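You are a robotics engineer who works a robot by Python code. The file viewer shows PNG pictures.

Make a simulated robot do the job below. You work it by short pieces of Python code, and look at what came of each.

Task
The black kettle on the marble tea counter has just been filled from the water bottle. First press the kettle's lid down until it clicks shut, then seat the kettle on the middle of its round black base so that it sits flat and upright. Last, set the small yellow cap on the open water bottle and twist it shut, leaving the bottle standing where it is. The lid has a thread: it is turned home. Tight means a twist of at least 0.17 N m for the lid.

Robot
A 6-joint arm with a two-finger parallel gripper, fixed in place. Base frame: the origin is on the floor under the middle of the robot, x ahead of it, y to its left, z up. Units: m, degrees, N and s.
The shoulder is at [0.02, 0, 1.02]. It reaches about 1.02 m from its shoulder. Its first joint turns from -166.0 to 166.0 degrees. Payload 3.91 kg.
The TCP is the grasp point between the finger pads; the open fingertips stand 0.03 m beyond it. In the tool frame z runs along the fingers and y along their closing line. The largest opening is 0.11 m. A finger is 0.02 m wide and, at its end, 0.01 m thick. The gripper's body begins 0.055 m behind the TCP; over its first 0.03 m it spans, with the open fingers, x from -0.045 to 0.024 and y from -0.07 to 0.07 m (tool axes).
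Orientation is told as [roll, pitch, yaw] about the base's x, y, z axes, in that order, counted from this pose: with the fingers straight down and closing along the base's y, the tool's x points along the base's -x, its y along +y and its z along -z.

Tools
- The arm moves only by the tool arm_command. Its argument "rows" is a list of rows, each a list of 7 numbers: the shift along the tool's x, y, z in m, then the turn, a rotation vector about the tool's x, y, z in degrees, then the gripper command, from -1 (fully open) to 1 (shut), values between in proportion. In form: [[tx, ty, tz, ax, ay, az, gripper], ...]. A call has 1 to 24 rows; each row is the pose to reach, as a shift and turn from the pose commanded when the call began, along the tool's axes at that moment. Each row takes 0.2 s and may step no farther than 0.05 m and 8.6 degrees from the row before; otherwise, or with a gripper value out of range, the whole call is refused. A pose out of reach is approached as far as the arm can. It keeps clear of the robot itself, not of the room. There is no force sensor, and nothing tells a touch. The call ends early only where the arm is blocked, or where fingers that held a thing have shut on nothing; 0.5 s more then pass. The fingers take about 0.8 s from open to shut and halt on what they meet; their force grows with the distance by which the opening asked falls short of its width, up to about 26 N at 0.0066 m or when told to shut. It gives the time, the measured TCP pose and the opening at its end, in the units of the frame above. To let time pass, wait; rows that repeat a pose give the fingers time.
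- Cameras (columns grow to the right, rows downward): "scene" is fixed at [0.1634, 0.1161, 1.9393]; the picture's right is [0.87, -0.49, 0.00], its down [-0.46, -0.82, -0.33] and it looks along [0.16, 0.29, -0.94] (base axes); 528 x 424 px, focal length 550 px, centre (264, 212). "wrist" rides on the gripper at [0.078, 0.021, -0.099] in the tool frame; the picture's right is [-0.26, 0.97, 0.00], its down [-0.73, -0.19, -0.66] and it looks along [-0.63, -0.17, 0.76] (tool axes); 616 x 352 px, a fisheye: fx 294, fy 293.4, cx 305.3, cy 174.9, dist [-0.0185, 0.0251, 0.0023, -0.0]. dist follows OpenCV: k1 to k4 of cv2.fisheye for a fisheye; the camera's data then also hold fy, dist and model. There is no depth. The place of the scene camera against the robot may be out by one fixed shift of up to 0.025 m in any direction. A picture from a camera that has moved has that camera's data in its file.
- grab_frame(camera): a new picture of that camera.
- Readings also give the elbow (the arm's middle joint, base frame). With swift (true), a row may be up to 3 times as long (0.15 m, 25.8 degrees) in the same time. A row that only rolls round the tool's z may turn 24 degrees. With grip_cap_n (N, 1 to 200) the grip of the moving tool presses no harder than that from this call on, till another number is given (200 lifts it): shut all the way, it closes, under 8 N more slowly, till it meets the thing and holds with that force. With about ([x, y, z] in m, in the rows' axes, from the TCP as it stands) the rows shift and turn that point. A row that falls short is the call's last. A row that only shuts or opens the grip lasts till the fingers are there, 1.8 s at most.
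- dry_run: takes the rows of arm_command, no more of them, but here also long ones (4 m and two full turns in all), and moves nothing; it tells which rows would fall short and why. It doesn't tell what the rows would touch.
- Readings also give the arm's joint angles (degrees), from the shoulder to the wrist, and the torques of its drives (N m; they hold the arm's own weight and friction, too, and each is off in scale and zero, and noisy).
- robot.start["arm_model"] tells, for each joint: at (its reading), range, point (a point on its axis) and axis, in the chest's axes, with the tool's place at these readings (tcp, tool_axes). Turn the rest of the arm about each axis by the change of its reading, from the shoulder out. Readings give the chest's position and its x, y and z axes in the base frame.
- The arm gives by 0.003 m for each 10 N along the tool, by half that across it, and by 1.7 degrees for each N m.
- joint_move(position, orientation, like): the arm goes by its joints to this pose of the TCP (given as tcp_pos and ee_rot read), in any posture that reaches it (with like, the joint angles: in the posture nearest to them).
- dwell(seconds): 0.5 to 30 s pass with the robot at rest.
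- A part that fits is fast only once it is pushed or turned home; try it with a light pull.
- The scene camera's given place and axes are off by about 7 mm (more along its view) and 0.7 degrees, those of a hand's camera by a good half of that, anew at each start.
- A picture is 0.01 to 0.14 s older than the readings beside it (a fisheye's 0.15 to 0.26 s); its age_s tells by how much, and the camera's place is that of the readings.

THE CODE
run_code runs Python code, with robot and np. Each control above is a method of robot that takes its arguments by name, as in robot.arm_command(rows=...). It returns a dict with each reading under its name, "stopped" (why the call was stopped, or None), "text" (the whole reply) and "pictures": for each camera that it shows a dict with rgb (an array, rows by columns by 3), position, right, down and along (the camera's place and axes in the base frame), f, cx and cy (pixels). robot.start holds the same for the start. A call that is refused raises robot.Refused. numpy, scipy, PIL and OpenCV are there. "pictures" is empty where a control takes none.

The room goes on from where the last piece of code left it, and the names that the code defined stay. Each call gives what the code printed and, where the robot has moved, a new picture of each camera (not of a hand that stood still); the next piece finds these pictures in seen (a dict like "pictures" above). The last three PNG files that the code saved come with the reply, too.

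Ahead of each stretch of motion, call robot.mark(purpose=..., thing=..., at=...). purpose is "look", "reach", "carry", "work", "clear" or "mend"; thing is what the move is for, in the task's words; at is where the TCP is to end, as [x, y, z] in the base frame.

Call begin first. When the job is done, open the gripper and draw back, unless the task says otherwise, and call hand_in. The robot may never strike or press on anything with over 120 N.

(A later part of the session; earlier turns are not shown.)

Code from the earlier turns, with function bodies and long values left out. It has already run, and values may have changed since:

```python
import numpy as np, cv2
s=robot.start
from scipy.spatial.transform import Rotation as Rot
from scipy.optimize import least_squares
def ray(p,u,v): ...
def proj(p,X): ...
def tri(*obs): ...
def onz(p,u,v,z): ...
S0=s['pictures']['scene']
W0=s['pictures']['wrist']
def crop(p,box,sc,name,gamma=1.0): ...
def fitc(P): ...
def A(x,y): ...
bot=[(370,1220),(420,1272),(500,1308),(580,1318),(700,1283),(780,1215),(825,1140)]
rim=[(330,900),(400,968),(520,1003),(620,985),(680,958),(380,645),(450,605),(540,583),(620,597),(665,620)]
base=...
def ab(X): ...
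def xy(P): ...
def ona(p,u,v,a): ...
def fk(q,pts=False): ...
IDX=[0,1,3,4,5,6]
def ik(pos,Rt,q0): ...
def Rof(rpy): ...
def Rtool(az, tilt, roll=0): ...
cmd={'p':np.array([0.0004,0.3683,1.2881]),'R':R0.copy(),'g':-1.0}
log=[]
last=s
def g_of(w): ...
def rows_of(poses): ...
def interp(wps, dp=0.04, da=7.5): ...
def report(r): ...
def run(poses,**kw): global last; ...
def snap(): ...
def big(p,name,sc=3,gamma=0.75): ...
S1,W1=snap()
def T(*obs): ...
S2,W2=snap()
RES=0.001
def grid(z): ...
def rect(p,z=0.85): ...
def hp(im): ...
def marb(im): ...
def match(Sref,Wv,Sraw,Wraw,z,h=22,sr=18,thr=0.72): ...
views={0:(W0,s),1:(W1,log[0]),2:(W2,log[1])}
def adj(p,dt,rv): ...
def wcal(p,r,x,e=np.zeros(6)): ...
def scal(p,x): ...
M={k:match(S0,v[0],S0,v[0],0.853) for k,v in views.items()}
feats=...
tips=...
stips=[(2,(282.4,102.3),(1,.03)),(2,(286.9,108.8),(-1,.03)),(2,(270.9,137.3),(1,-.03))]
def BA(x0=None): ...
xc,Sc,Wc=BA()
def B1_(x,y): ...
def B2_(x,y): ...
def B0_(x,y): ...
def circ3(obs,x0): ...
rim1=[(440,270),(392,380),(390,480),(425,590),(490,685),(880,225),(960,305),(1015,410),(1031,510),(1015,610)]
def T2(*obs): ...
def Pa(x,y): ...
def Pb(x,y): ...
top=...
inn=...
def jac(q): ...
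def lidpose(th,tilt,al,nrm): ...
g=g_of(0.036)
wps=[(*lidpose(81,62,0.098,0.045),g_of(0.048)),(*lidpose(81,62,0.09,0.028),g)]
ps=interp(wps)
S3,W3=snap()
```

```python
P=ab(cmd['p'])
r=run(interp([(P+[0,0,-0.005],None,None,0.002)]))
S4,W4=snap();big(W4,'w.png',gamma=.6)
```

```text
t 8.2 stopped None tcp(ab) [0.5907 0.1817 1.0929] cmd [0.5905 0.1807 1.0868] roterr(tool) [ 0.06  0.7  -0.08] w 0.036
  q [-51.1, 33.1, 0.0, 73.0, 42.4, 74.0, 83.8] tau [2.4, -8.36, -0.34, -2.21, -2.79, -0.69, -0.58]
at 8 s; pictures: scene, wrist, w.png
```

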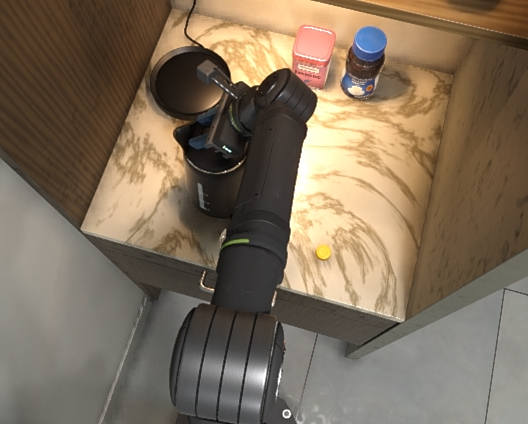

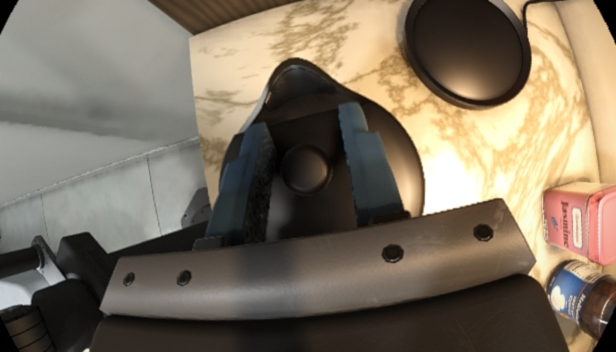

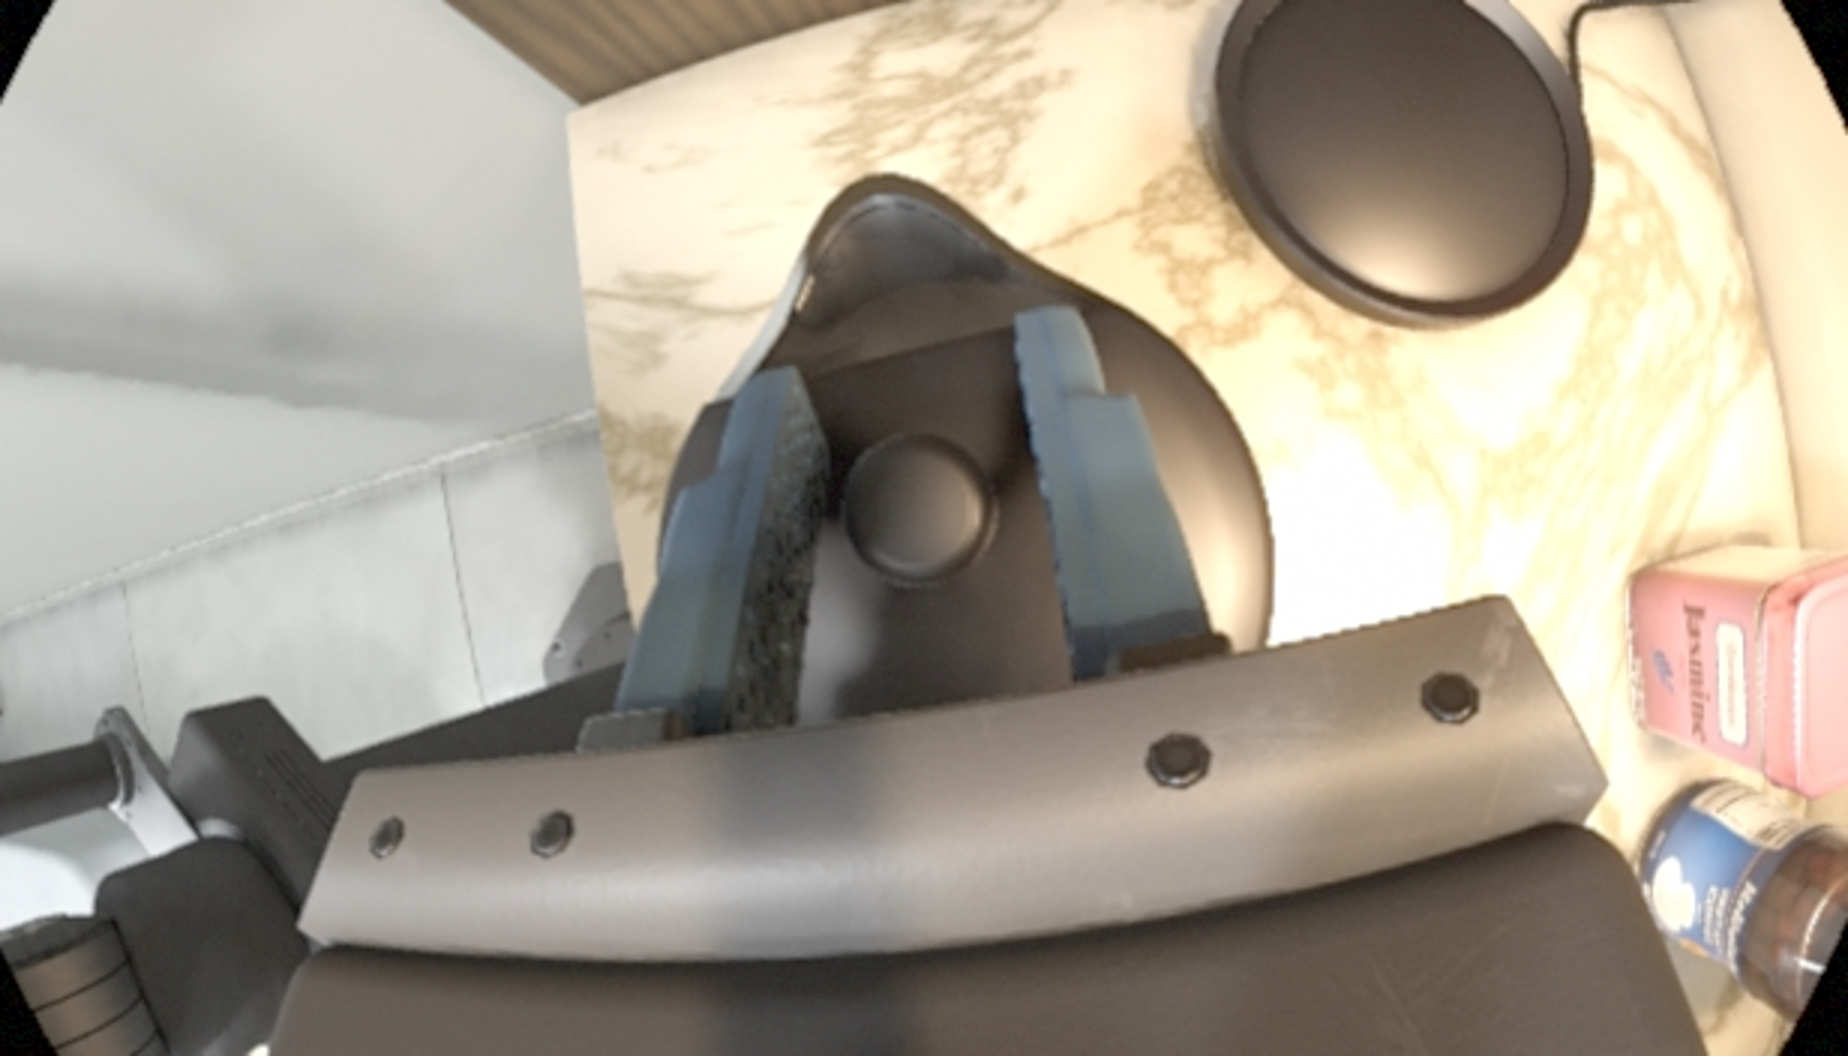

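```python
# gravity model from free readings: masses at link points
def gfeat(q):
    p,Rt,P=fk(q,True)
    def hs(qq):
        p,Rt,P=fk(qq,True);return np.array([P[3][2],P[5][2]-P[3][2],P[4][2]-P[3][2],Rt[2,2],Rt[2,0]])
    h=hs(q);F=np.zeros((7,5))
    for i in IDX:
        d=np.array(q,float);d[i]+=0.01;F[i]=(hs(d)-h)/np.radians(.01)
    return F
free=[s,log[0],log[1]]
for r_ in free: print(gfeat(r_['joint angles'])[[1,3,4,5]].round(2).tolist(),r_['joint torques'])
J=jac(last['joint angles']);dt=np.array(log[3]['joint torques'])-np.array(log[2]['joint torques'])
print(J[:3].round(3));print(dt)
crop(S4,(165,95,275,190),12,'s.png',0.5)
for q_ in [(705,403),(1135,310),(1230,400),(1273,550),(665,530)]:
    X=ab(onz(wcal(W4,last,xc),q_[0]/3,q_[1]/3,1.053));print(X,np.linalg.norm(X[:2]-[.5905,.168]))
Wq=wcal(W4,last,xc);o,d1=ray(Wq,845/3,510/3);o,d2=ray(Wq,997/3,510/3);an=np.arccos(d1@d2)
o2,e1=ray(Wc[2],*B2_(838,490));o2,e2=ray(Wc[2],*B2_(1056,480));D=np.arccos(e1@e2)*np.linalg.norm(xy([0.5905,0.0942,1.1341])-o2)
print(D,ab(o+(d1+d2)/2*D/an))
```

```text
[[0.03, -0.4, -0.13, -0.0, -0.05], [0.0, -0.4, -0.13, -0.0, -0.05], [0.0, -0.0, 0.0, 0.0, 0.98], [0.0, 0.0, 0.0, -0.0, -0.05]] [-0.04, -6.18, -0.47, -7.72, -0.09, -0.01, -0.08]
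[[-0.05, -0.4, -0.13, 0.11, 0.17], [0.0, -0.4, -0.13, 0.11, 0.17], [0.0, -0.0, 0.0, 0.52, 0.82], [0.0, 0.0, 0.0, 0.07, 0.1]] [-0.48, -10.95, -0.41, -7.52, 0.5, 0.05, -0.15]
[[-0.21, -0.39, -0.12, 0.2, 0.11], [0.0, -0.39, -0.12, 0.2, 0.11], [0.0, -0.0, 0.0, 0.85, 0.45], [0.0, 0.0, 0.0, 0.24, 0.13]] [-0.26, -17.2, -0.54, -6.83, 0.9, 0.16, -0.07]
[[ 0.546  0.046  0.    -0.185 -0.09  -0.156 -0.   ]
 [-0.27   0.057  0.    -0.23   0.12  -0.132 -0.   ]
 [ 0.    -0.594  0.    -0.39   0.128  0.015  0.   ]]
[ 2.34  5.99  0.36  3.9  -2.67 -0.55 -0.5 ]
[0.5467 0.21   1.053 ] 0.06071833938313112
[0.6319 0.2094 1.053 ] 0.058499875968996556
[0.6457 0.1895 1.053 ] 0.05922952462435335
[0.6483 0.1609 1.053 ] 0.058223767177415155
[0.5332 0.1868 1.053 ] 0.06032289703165977
0.02472063563611719 [0.5886 0.18   1.0736]
at 8 s; pictures: s.png
```

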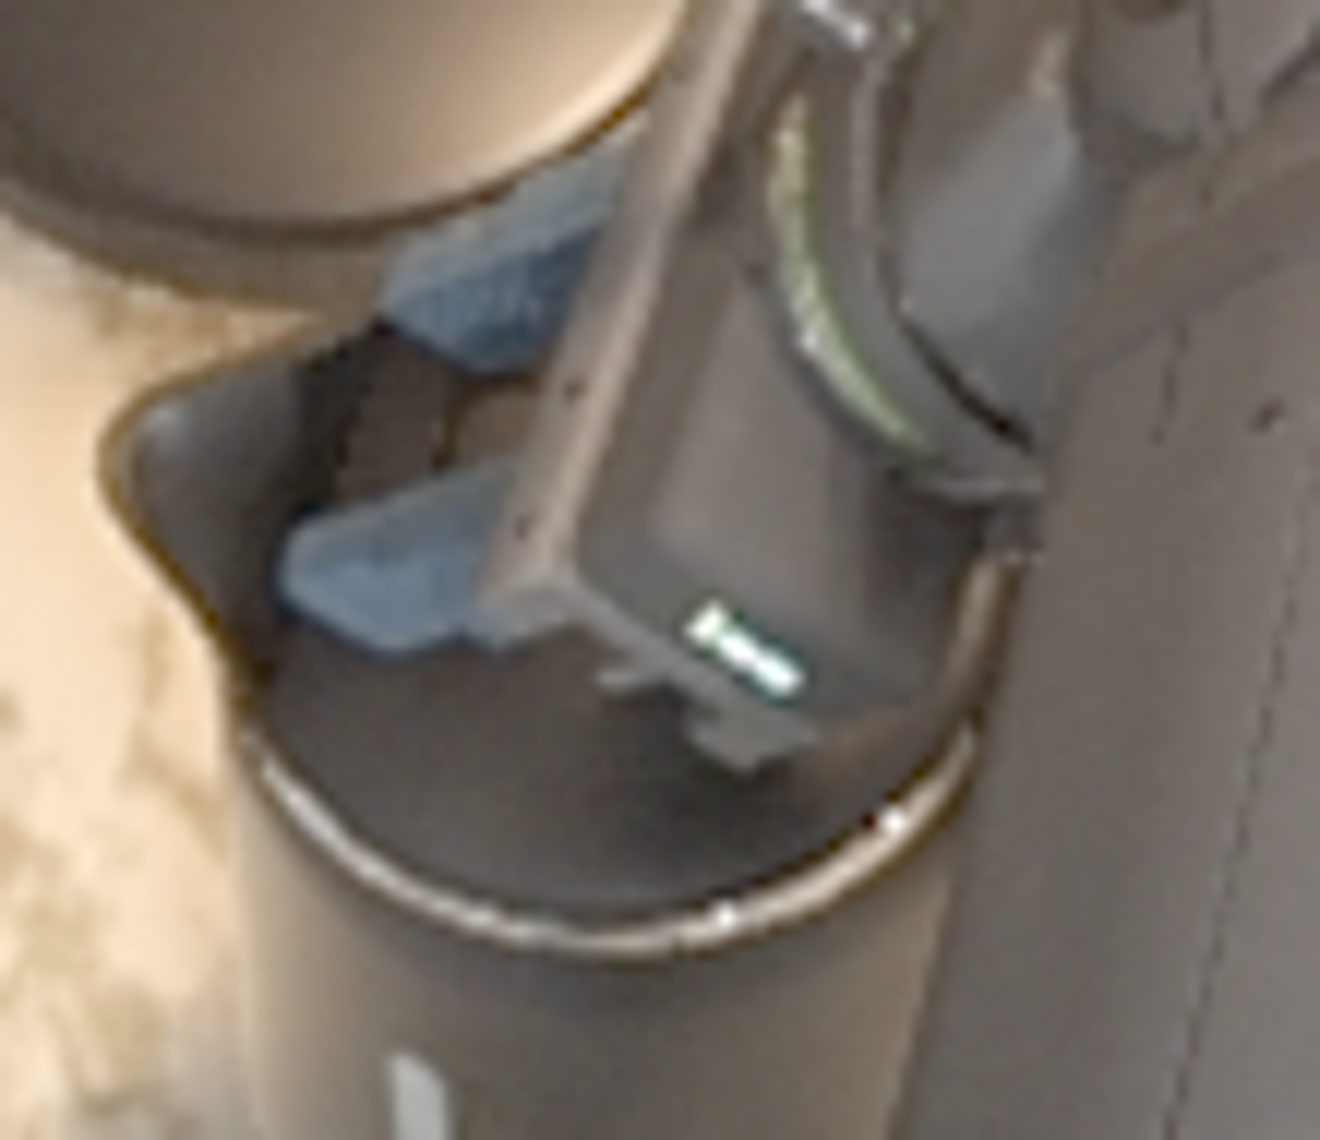

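```python
for q_ in [(280,360),(480,395),(620,435),(730,490),(810,550),(855,640),(868,780),(865,900)]:
    print(ona(Sc,235+q_[0]/18,135+q_[1]/18,0.592))
for q_ in [(518,640),(535,720),(570,820),(660,805)]: print('w0',ona(Wc[0],*B0_(*q_),0.592))
P=ab(cmd['p'])
r=run(interp([(P+[0,0.001,-0.0035],None,None,0.002)]))
Rg=Rtool(90,47)
robot.mark(purpose='reach',thing="kettle's handle",at=list(map(float,xy((0.592,0.074,1.0)))))
ps=interp([((0.5905,0.176,1.10),None,None),((0.5905,0.16,1.118),Rtool(90,41),g_of(0.04)),((0.591,0.13,1.125),Rtool(90,42),g_of(0.045)),((0.592,0.065,1.112),Rtool(90,45),g_of(0.055)),((0.592,0.042,1.09),Rtool(90,46),None),((0.592,0.032,1.068),Rg,None)])
r=run(ps)
S5,W5=snap();R5=r;big(W5,'w.png',gamma=.6);crop(S5,(160,70,340,230),8,'s.png',0.6)
```

```text
[0.592  0.1056 1.0307]
[0.592  0.0848 1.0347]
[0.592  0.0703 1.0339]
[0.592  0.0588 1.0277]
[0.592  0.0502 1.0184]
[0.592  0.0449 0.9992]
[0.592  0.0423 0.9641]
[0.592  0.0415 0.9311]
w0 [0.592  0.0435 0.9207]
w0 [0.592  0.0412 0.9601]
w0 [0.592  0.0446 1.0099]
w0 [0.592  0.0812 1.0322]
t 8.8 stopped None tcp(ab) [0.5908 0.1822 1.0927] cmd [0.5905 0.1817 1.0833] roterr(tool) [ 0.1  0.9 -0. ] w 0.0358
  q [-51.1, 33.2, 0.0, 72.9, 42.7, 74.0, 83.7] tau [1.99, -5.57, -0.27, -0.27, -3.89, -0.83, -0.72]
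t 10.6 stopped None tcp(ab) [0.592  0.0334 1.0666] cmd [0.592 0.032 1.068] roterr(tool) [-0.15  0.2   0.14] w 0.0551
  q [-34.8, 36.1, 0.0, 74.8, 46.8, 82.9, 68.0] tau [-0.83, -17.36, -0.52, -6.54, 0.71, 0.3, -0.06]
at 11 s; pictures: scene, wrist, w.png, s.png
```

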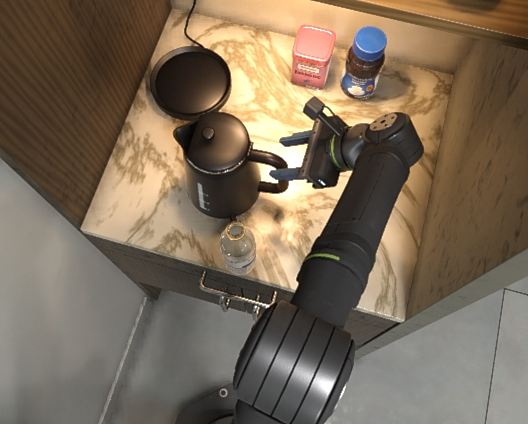

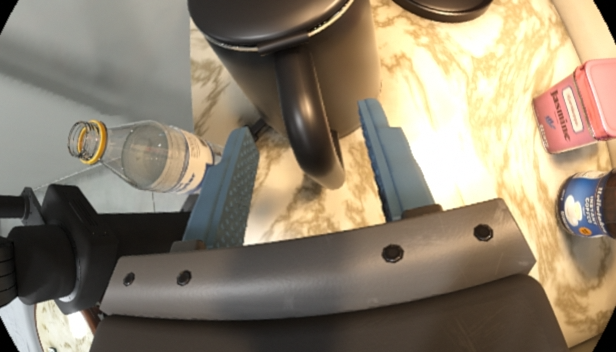

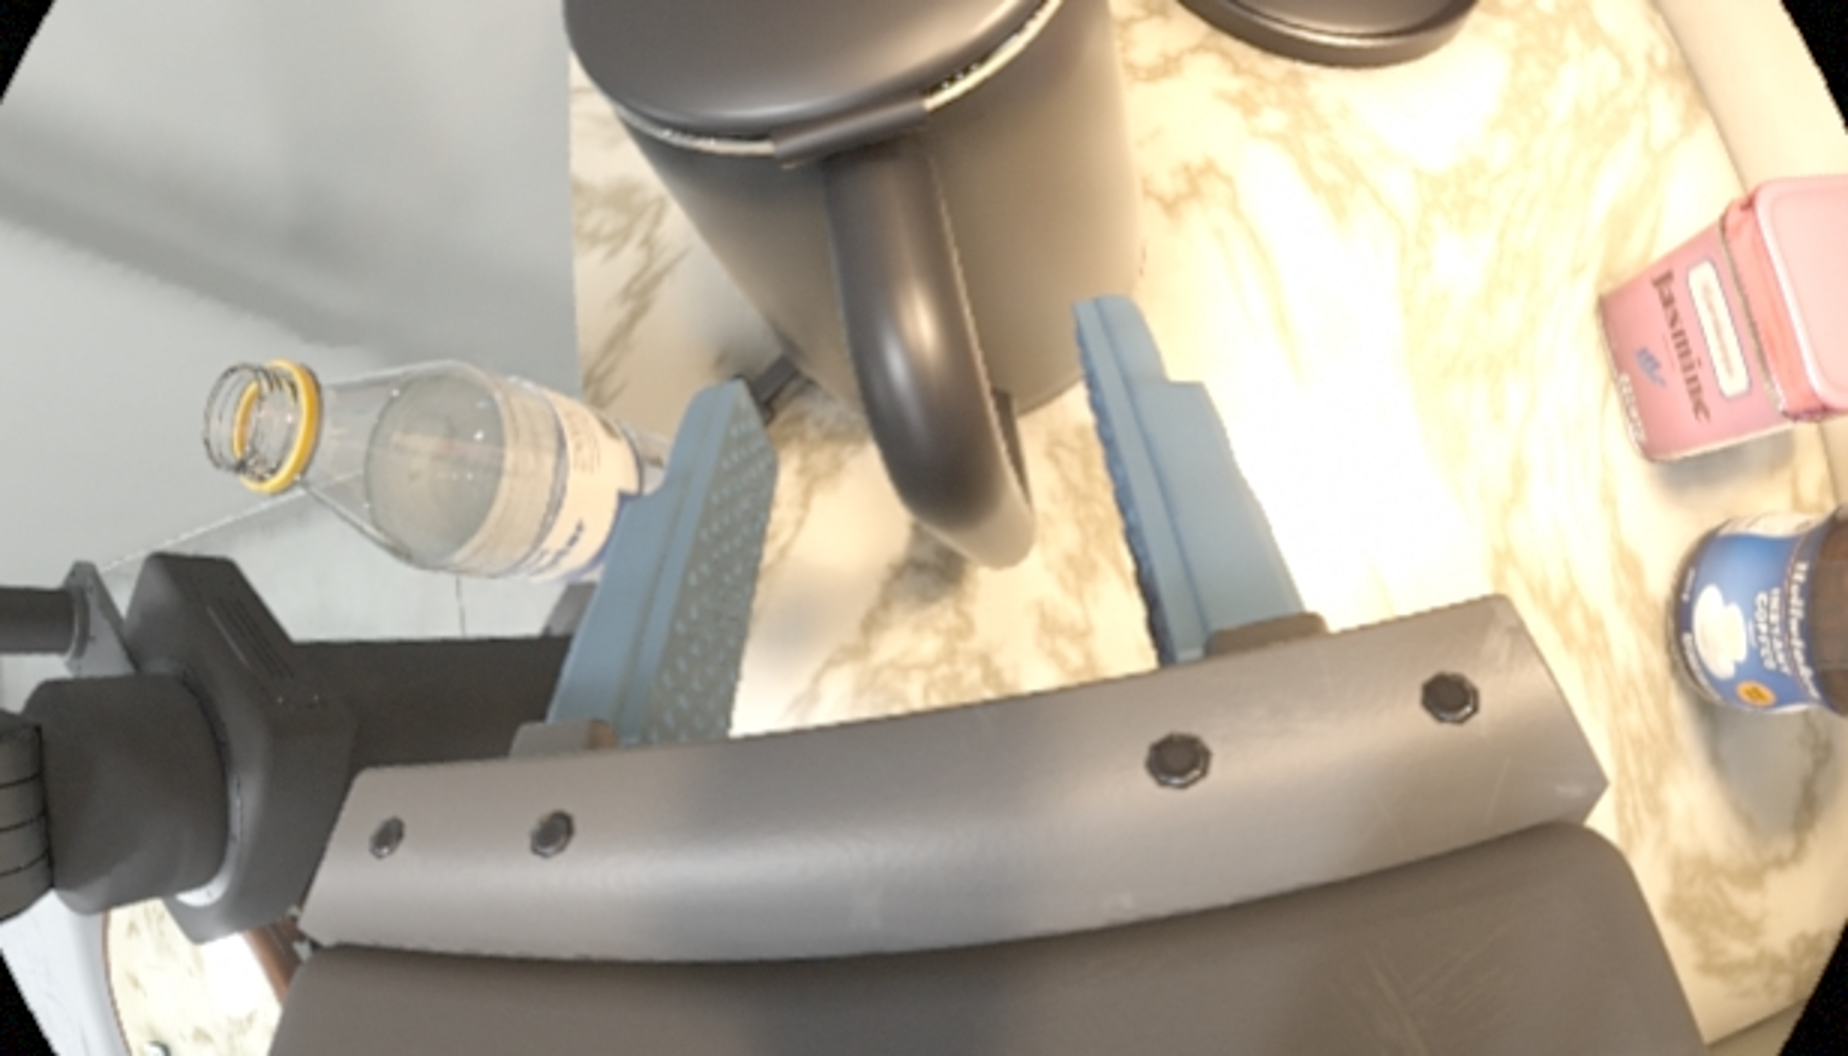

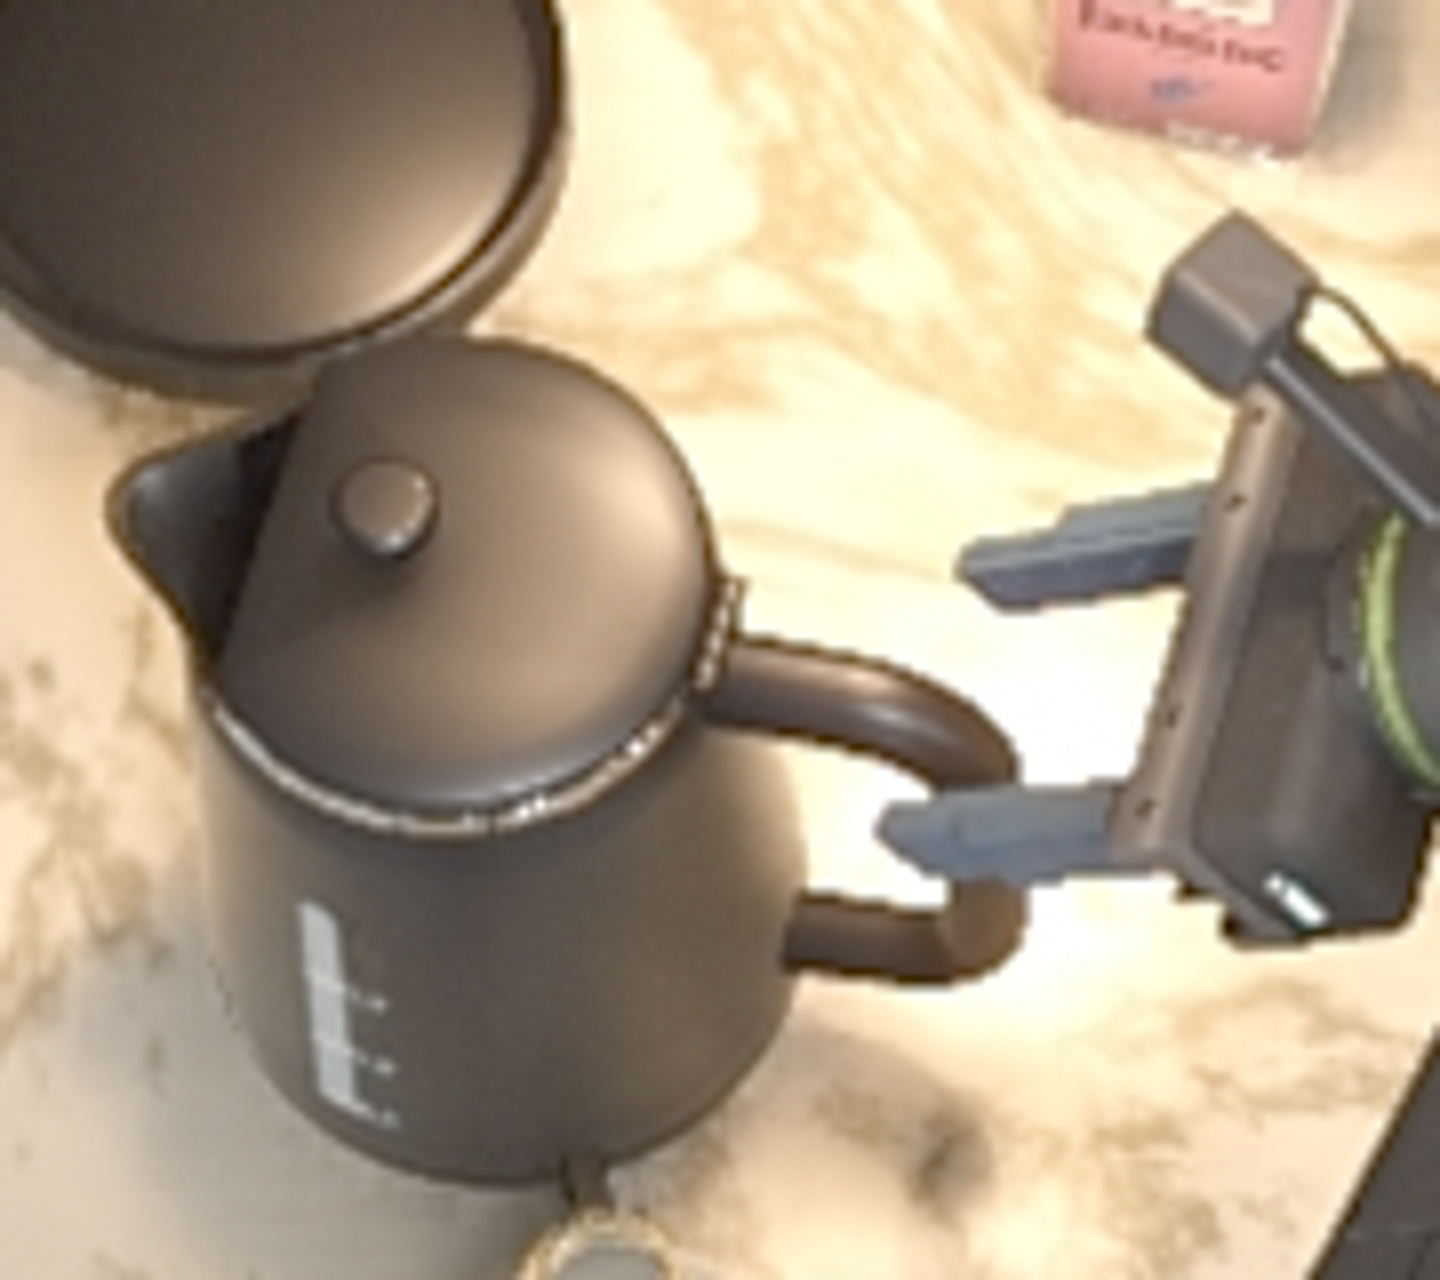

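```python
views[3]=(W3,log[2]);views[5]=(W5,R5)
for k in (0,1,2,3,5):
    M[k]=match(Sc,wcal(*views[k],xc),None,None,xc[12],sr=8)
print({k:len(m) for k,m in M.items()})
feats['ring'][5]=(277/3,426/3)
stips+= [(5,(160+957/8,70+570/8),(1,.0275)),(5,(160+1003/8,70+611/8),(-1,.0275))]
xc,Sc,Wc=BA()
for q_,z in [((825,175),1.032),((928,148),1.032),((848,330),1.034),((968,300),1.034),((880,450),1.024),((1000,425),1.024),((775,150),1.053),((925,108),1.053),((1033,530),0.93)]:
    print(q_,ab(onz(Wc[5],q_[0]/3,q_[1]/3,z)))
print('hinge',T2((Sc,(160+722/8,70+635/8)),(Wc[5],(850/3,131/3))))
print('rim',circ3([(Sc,A(*q)) for q in rim]+[(Sc,(160+x/8,70+y/8)) for x,y in [(640,400),(700,500),(660,755)]]+[(Wc[1],B1_(*q)) for q in rim1]+[(Wc[3],(x/3,y/3)) for x,y in [(1135,307),(1230,395),(1273,545),(665,520)]]+[(Wc[5],(x/3,y/3)) for x,y in [(563,10),(600,90),(700,150),(980,82),(1055,15)]],[.59,.17,1.05,.06]))
crop(W5,(55,105,135,180),16,'a.png',0.9)
```

```text
{0: 38, 1: 35, 2: 22, 3: 32, 5: 34}
m0 0.28; m1 0.64; m2 0.76; m3 0.46; m5 0.39; cap 0.18; ring 0.74; knob 1.04; lev1 0.4; gauge 0.53; tips 0.79; stips 0.92; prior 0.56; e 1.07; 
scene [-0.0056 -0.0061 -0.0068] [-0.0559 -0.0232  0.1448] 
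wrist [-0.0036  0.      0.0031] [ 0.2461  0.1931 -0.1157] sd [0.0006 0.0004 0.0011] 
z [0.857  0.009  0.0296] [0.0013 0.0004 0.0009]
cap [ 0.4993 -0.0697  0.8651] [0.0014 0.0011 0.0026]
ring [0.4397 0.0859 1.0547] [0.0008 0.0008 0.0012]
knob [0.5903 0.0941 1.1336] [0.0008 0.0008 0.0013]
lev1 [0.4752 0.1132 0.8779] [0.0012 0.001  0.0034]
gauge [0.524  0.1837 1.0026] [0.0008 0.0009 0.0018]
(825, 175) [0.579  0.1105 1.032 ]
(928, 148) [0.6012 0.1106 1.032 ]
(848, 330) [0.5789 0.0739 1.034 ]
(968, 300) [0.6027 0.0743 1.034 ]
(880, 450) [0.5791 0.0515 1.024 ]
(1000, 425) [0.6032 0.0513 1.024 ]
(775, 150) [0.5747 0.1063 1.053 ]
(925, 108) [0.6038 0.1065 1.053 ]
(1033, 530) [0.6015 0.0393 0.93  ]
hinge (array([0.5901, 0.1048, 1.0554]), [0.0007, 0.0007])
rim (array([0.5887, 0.1663, 1.0501, 0.0597]), np.float64(0.0012))
at 11 s; pictures: a.png
```

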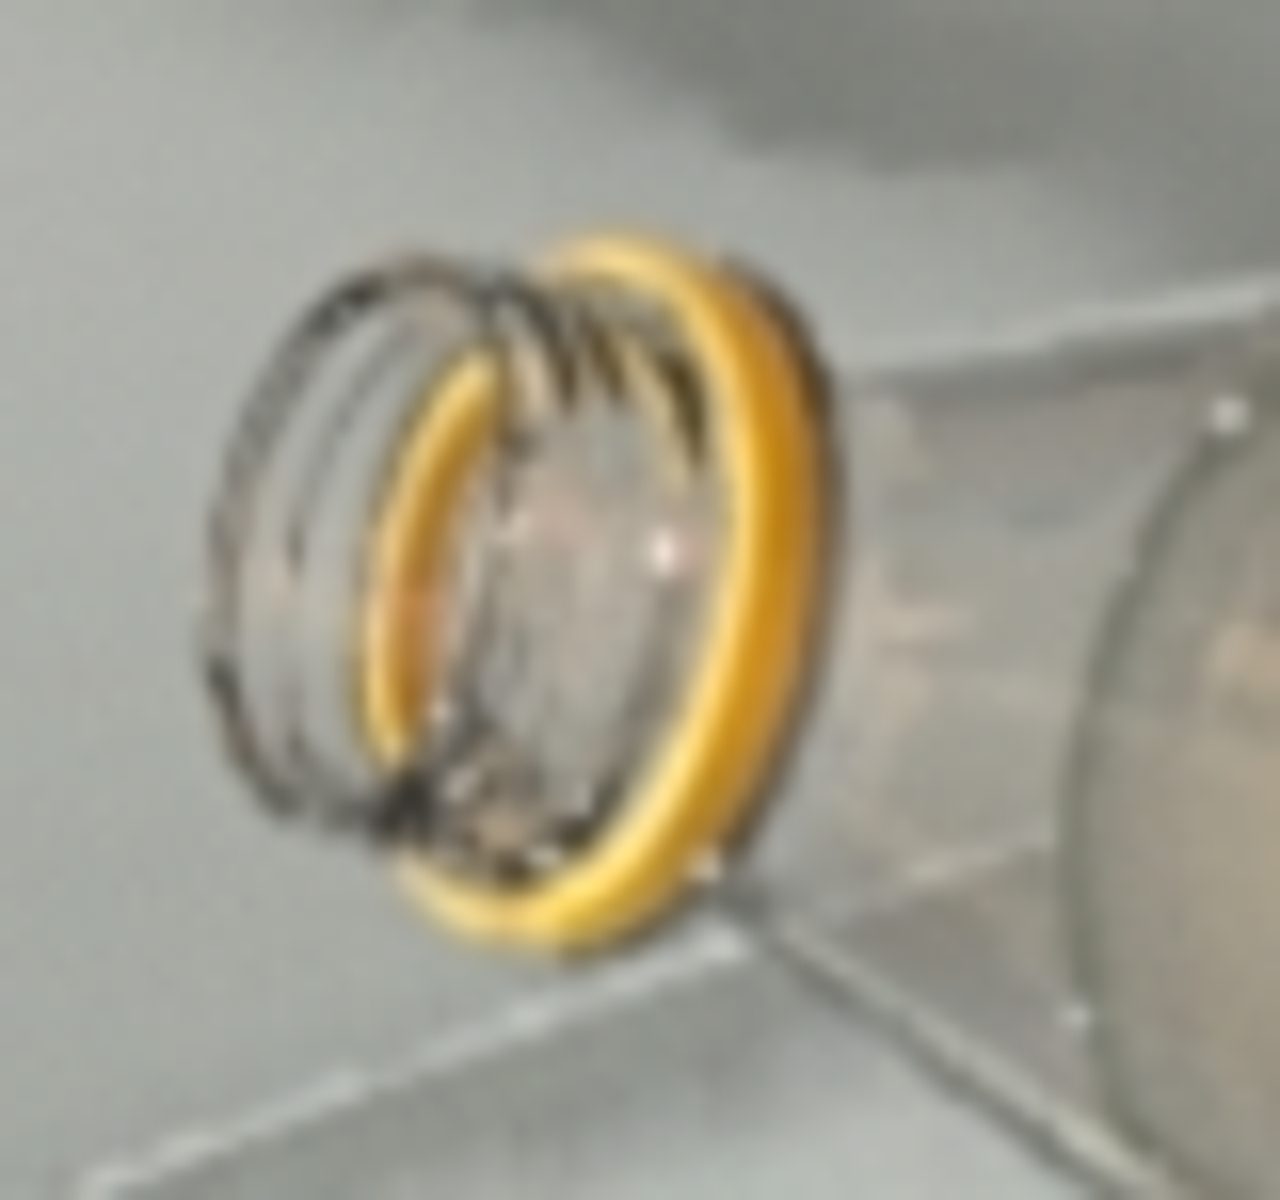

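```python
Rg=Rtool(90.7,42)
ps=interp([((0.591,0.050,1.03),Rg,g_of(0.05),0.025),((0.591,0.066,1.007),Rg,g_of(0.046),0.015),((0.591,0.0725,0.9995),Rg,None,0.006)])
ps.append((ps[-1][0],ps[-1][1],1.0))
r=run(ps);R6=r
S6,W6=snap();big(W6,'w.png',gamma=.6);crop(S6,(160,70,340,230),8,'s.png',0.6)
```

```text
t 13.1 stopped None tcp(ab) [0.5904 0.073  0.998 ] cmd [0.591  0.0725 0.9995] roterr(tool) [ 0.07  0.1  -0.07] w 0.0236
  q [-40.0, 39.1, 0.0, 78.9, 44.1, 73.1, 66.6] tau [-0.34, -18.11, -0.31, -6.65, 0.82, 0.34, -0.2]
at 13 s; pictures: scene, wrist, w.png, s.png
```

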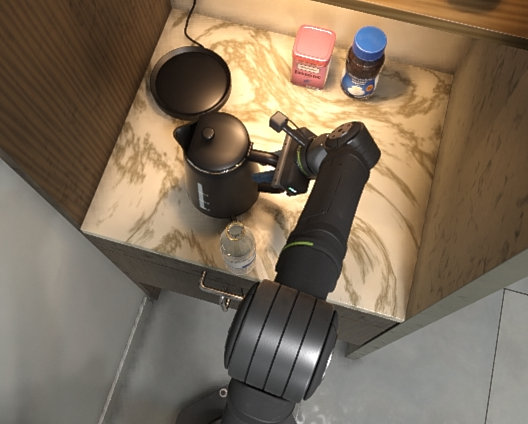

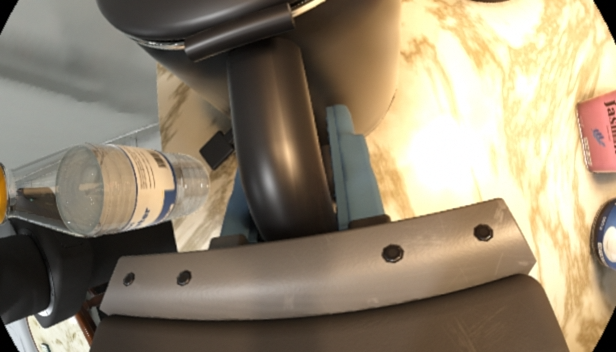

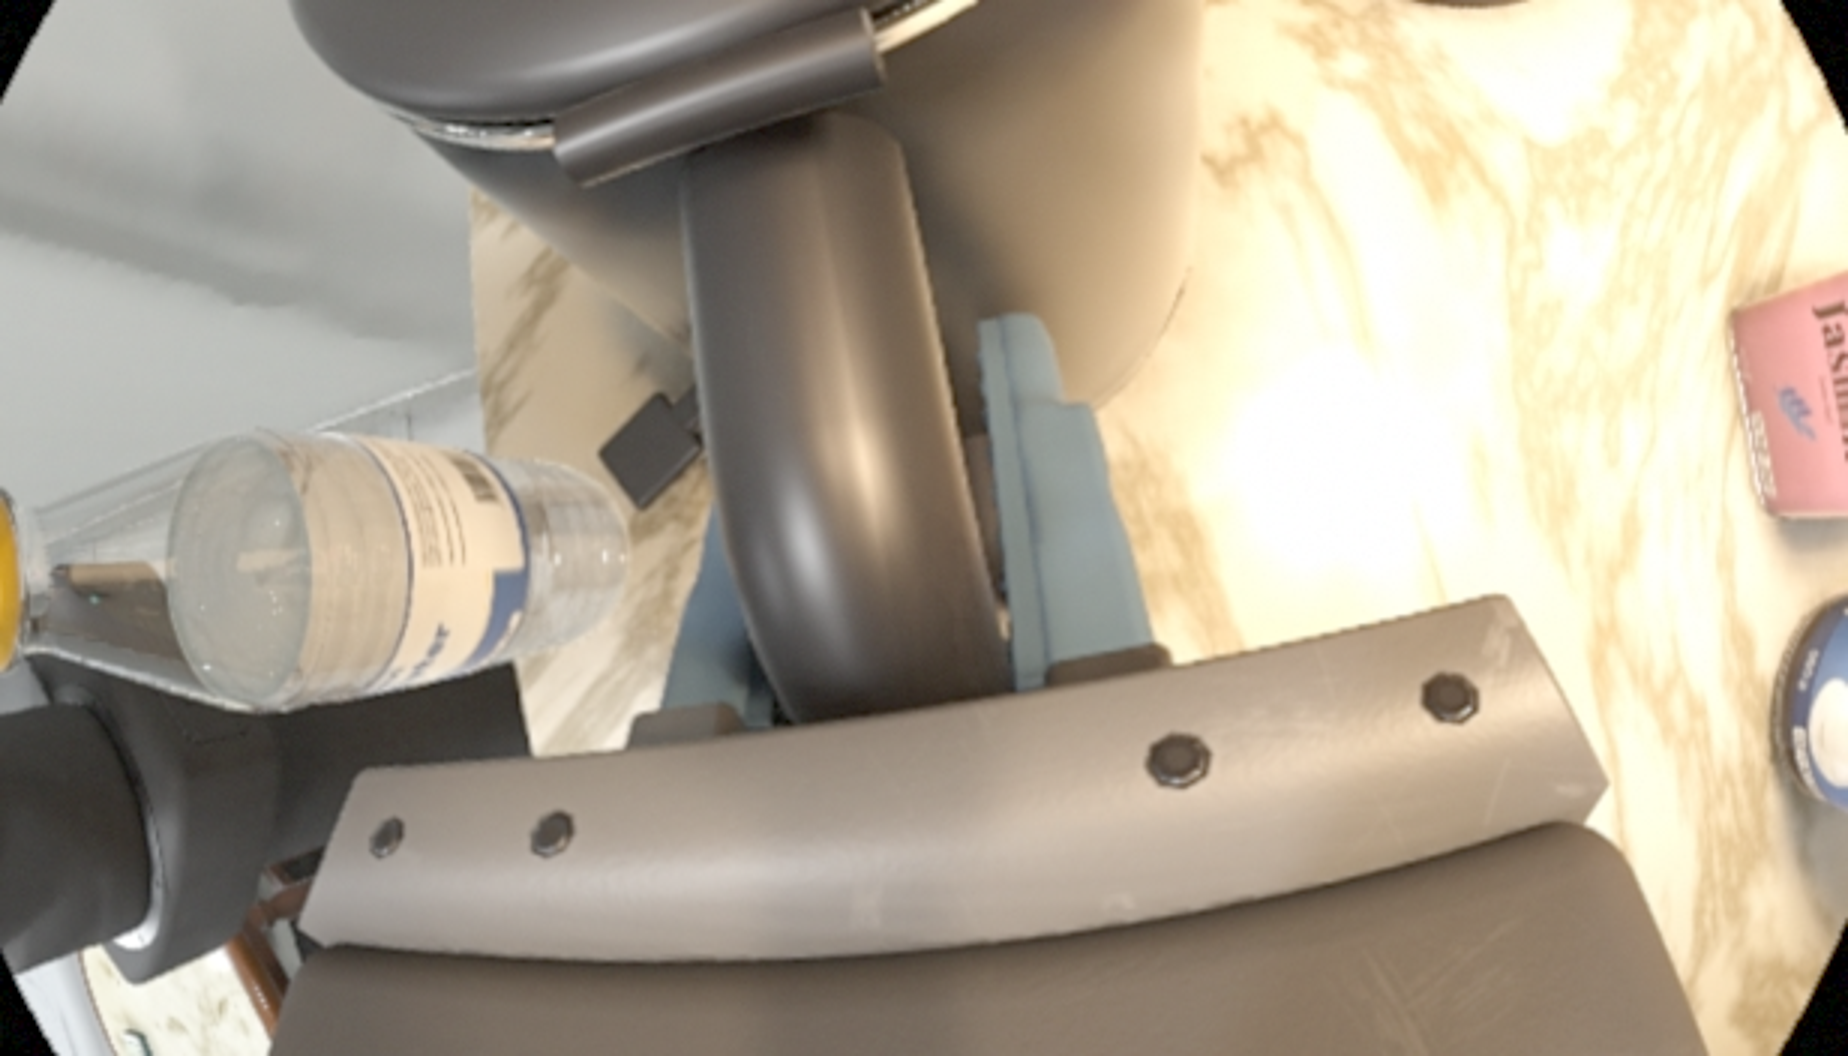

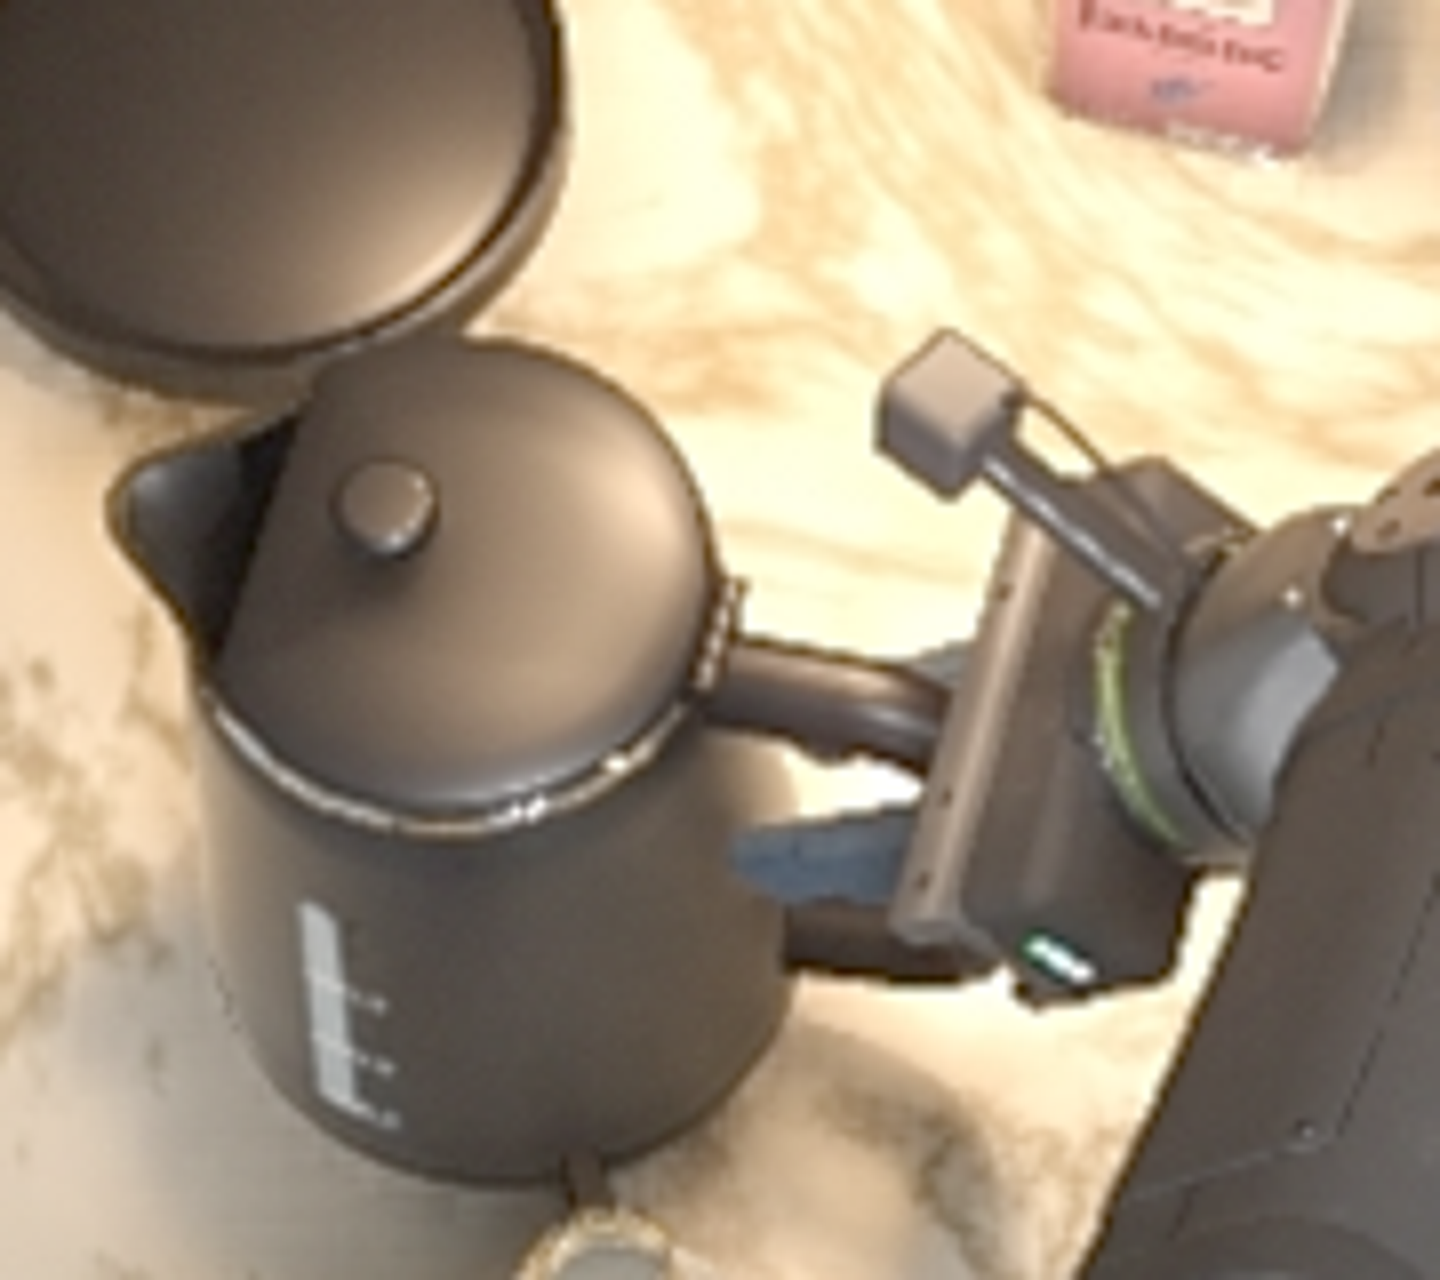

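```python
robot.mark(purpose='carry',thing="kettle",at=list(map(float,xy((0.75,0.226,1.015)))))
P=ab(cmd['p'])
ps=interp([(P+[0,0,0.004],None,None),(P+[0,0,0.012],Rtool(90.7,42.7),None),(P+[0.002,0,0.026],Rtool(90.7,43.5),None),(P+[0.007,0.001,0.043],None,None),(P+[0.014,0.003,0.056],None,None),(P+[0.018,0.005,0.06],None,None)])
r=run(ps);R7=r
S7,W7=snap();big(W7,'w.png',gamma=.6);crop(S7,(160,50,340,230),8,'s.png',0.6)
```

```text
t 15.0 stopped None tcp(ab) [0.6092 0.0776 1.0581] cmd [0.609  0.0775 1.0595] roterr(tool) [ 0.17 -0.6  -0.07] w 0.0236
  q [-40.4, 37.7, 0.0, 71.9, 43.5, 79.5, 72.7] tau [-0.34, -23.65, -0.19, -10.81, 3.94, 1.23, -0.09]
at 15 s; pictures: scene, wrist, w.png, s.png
```

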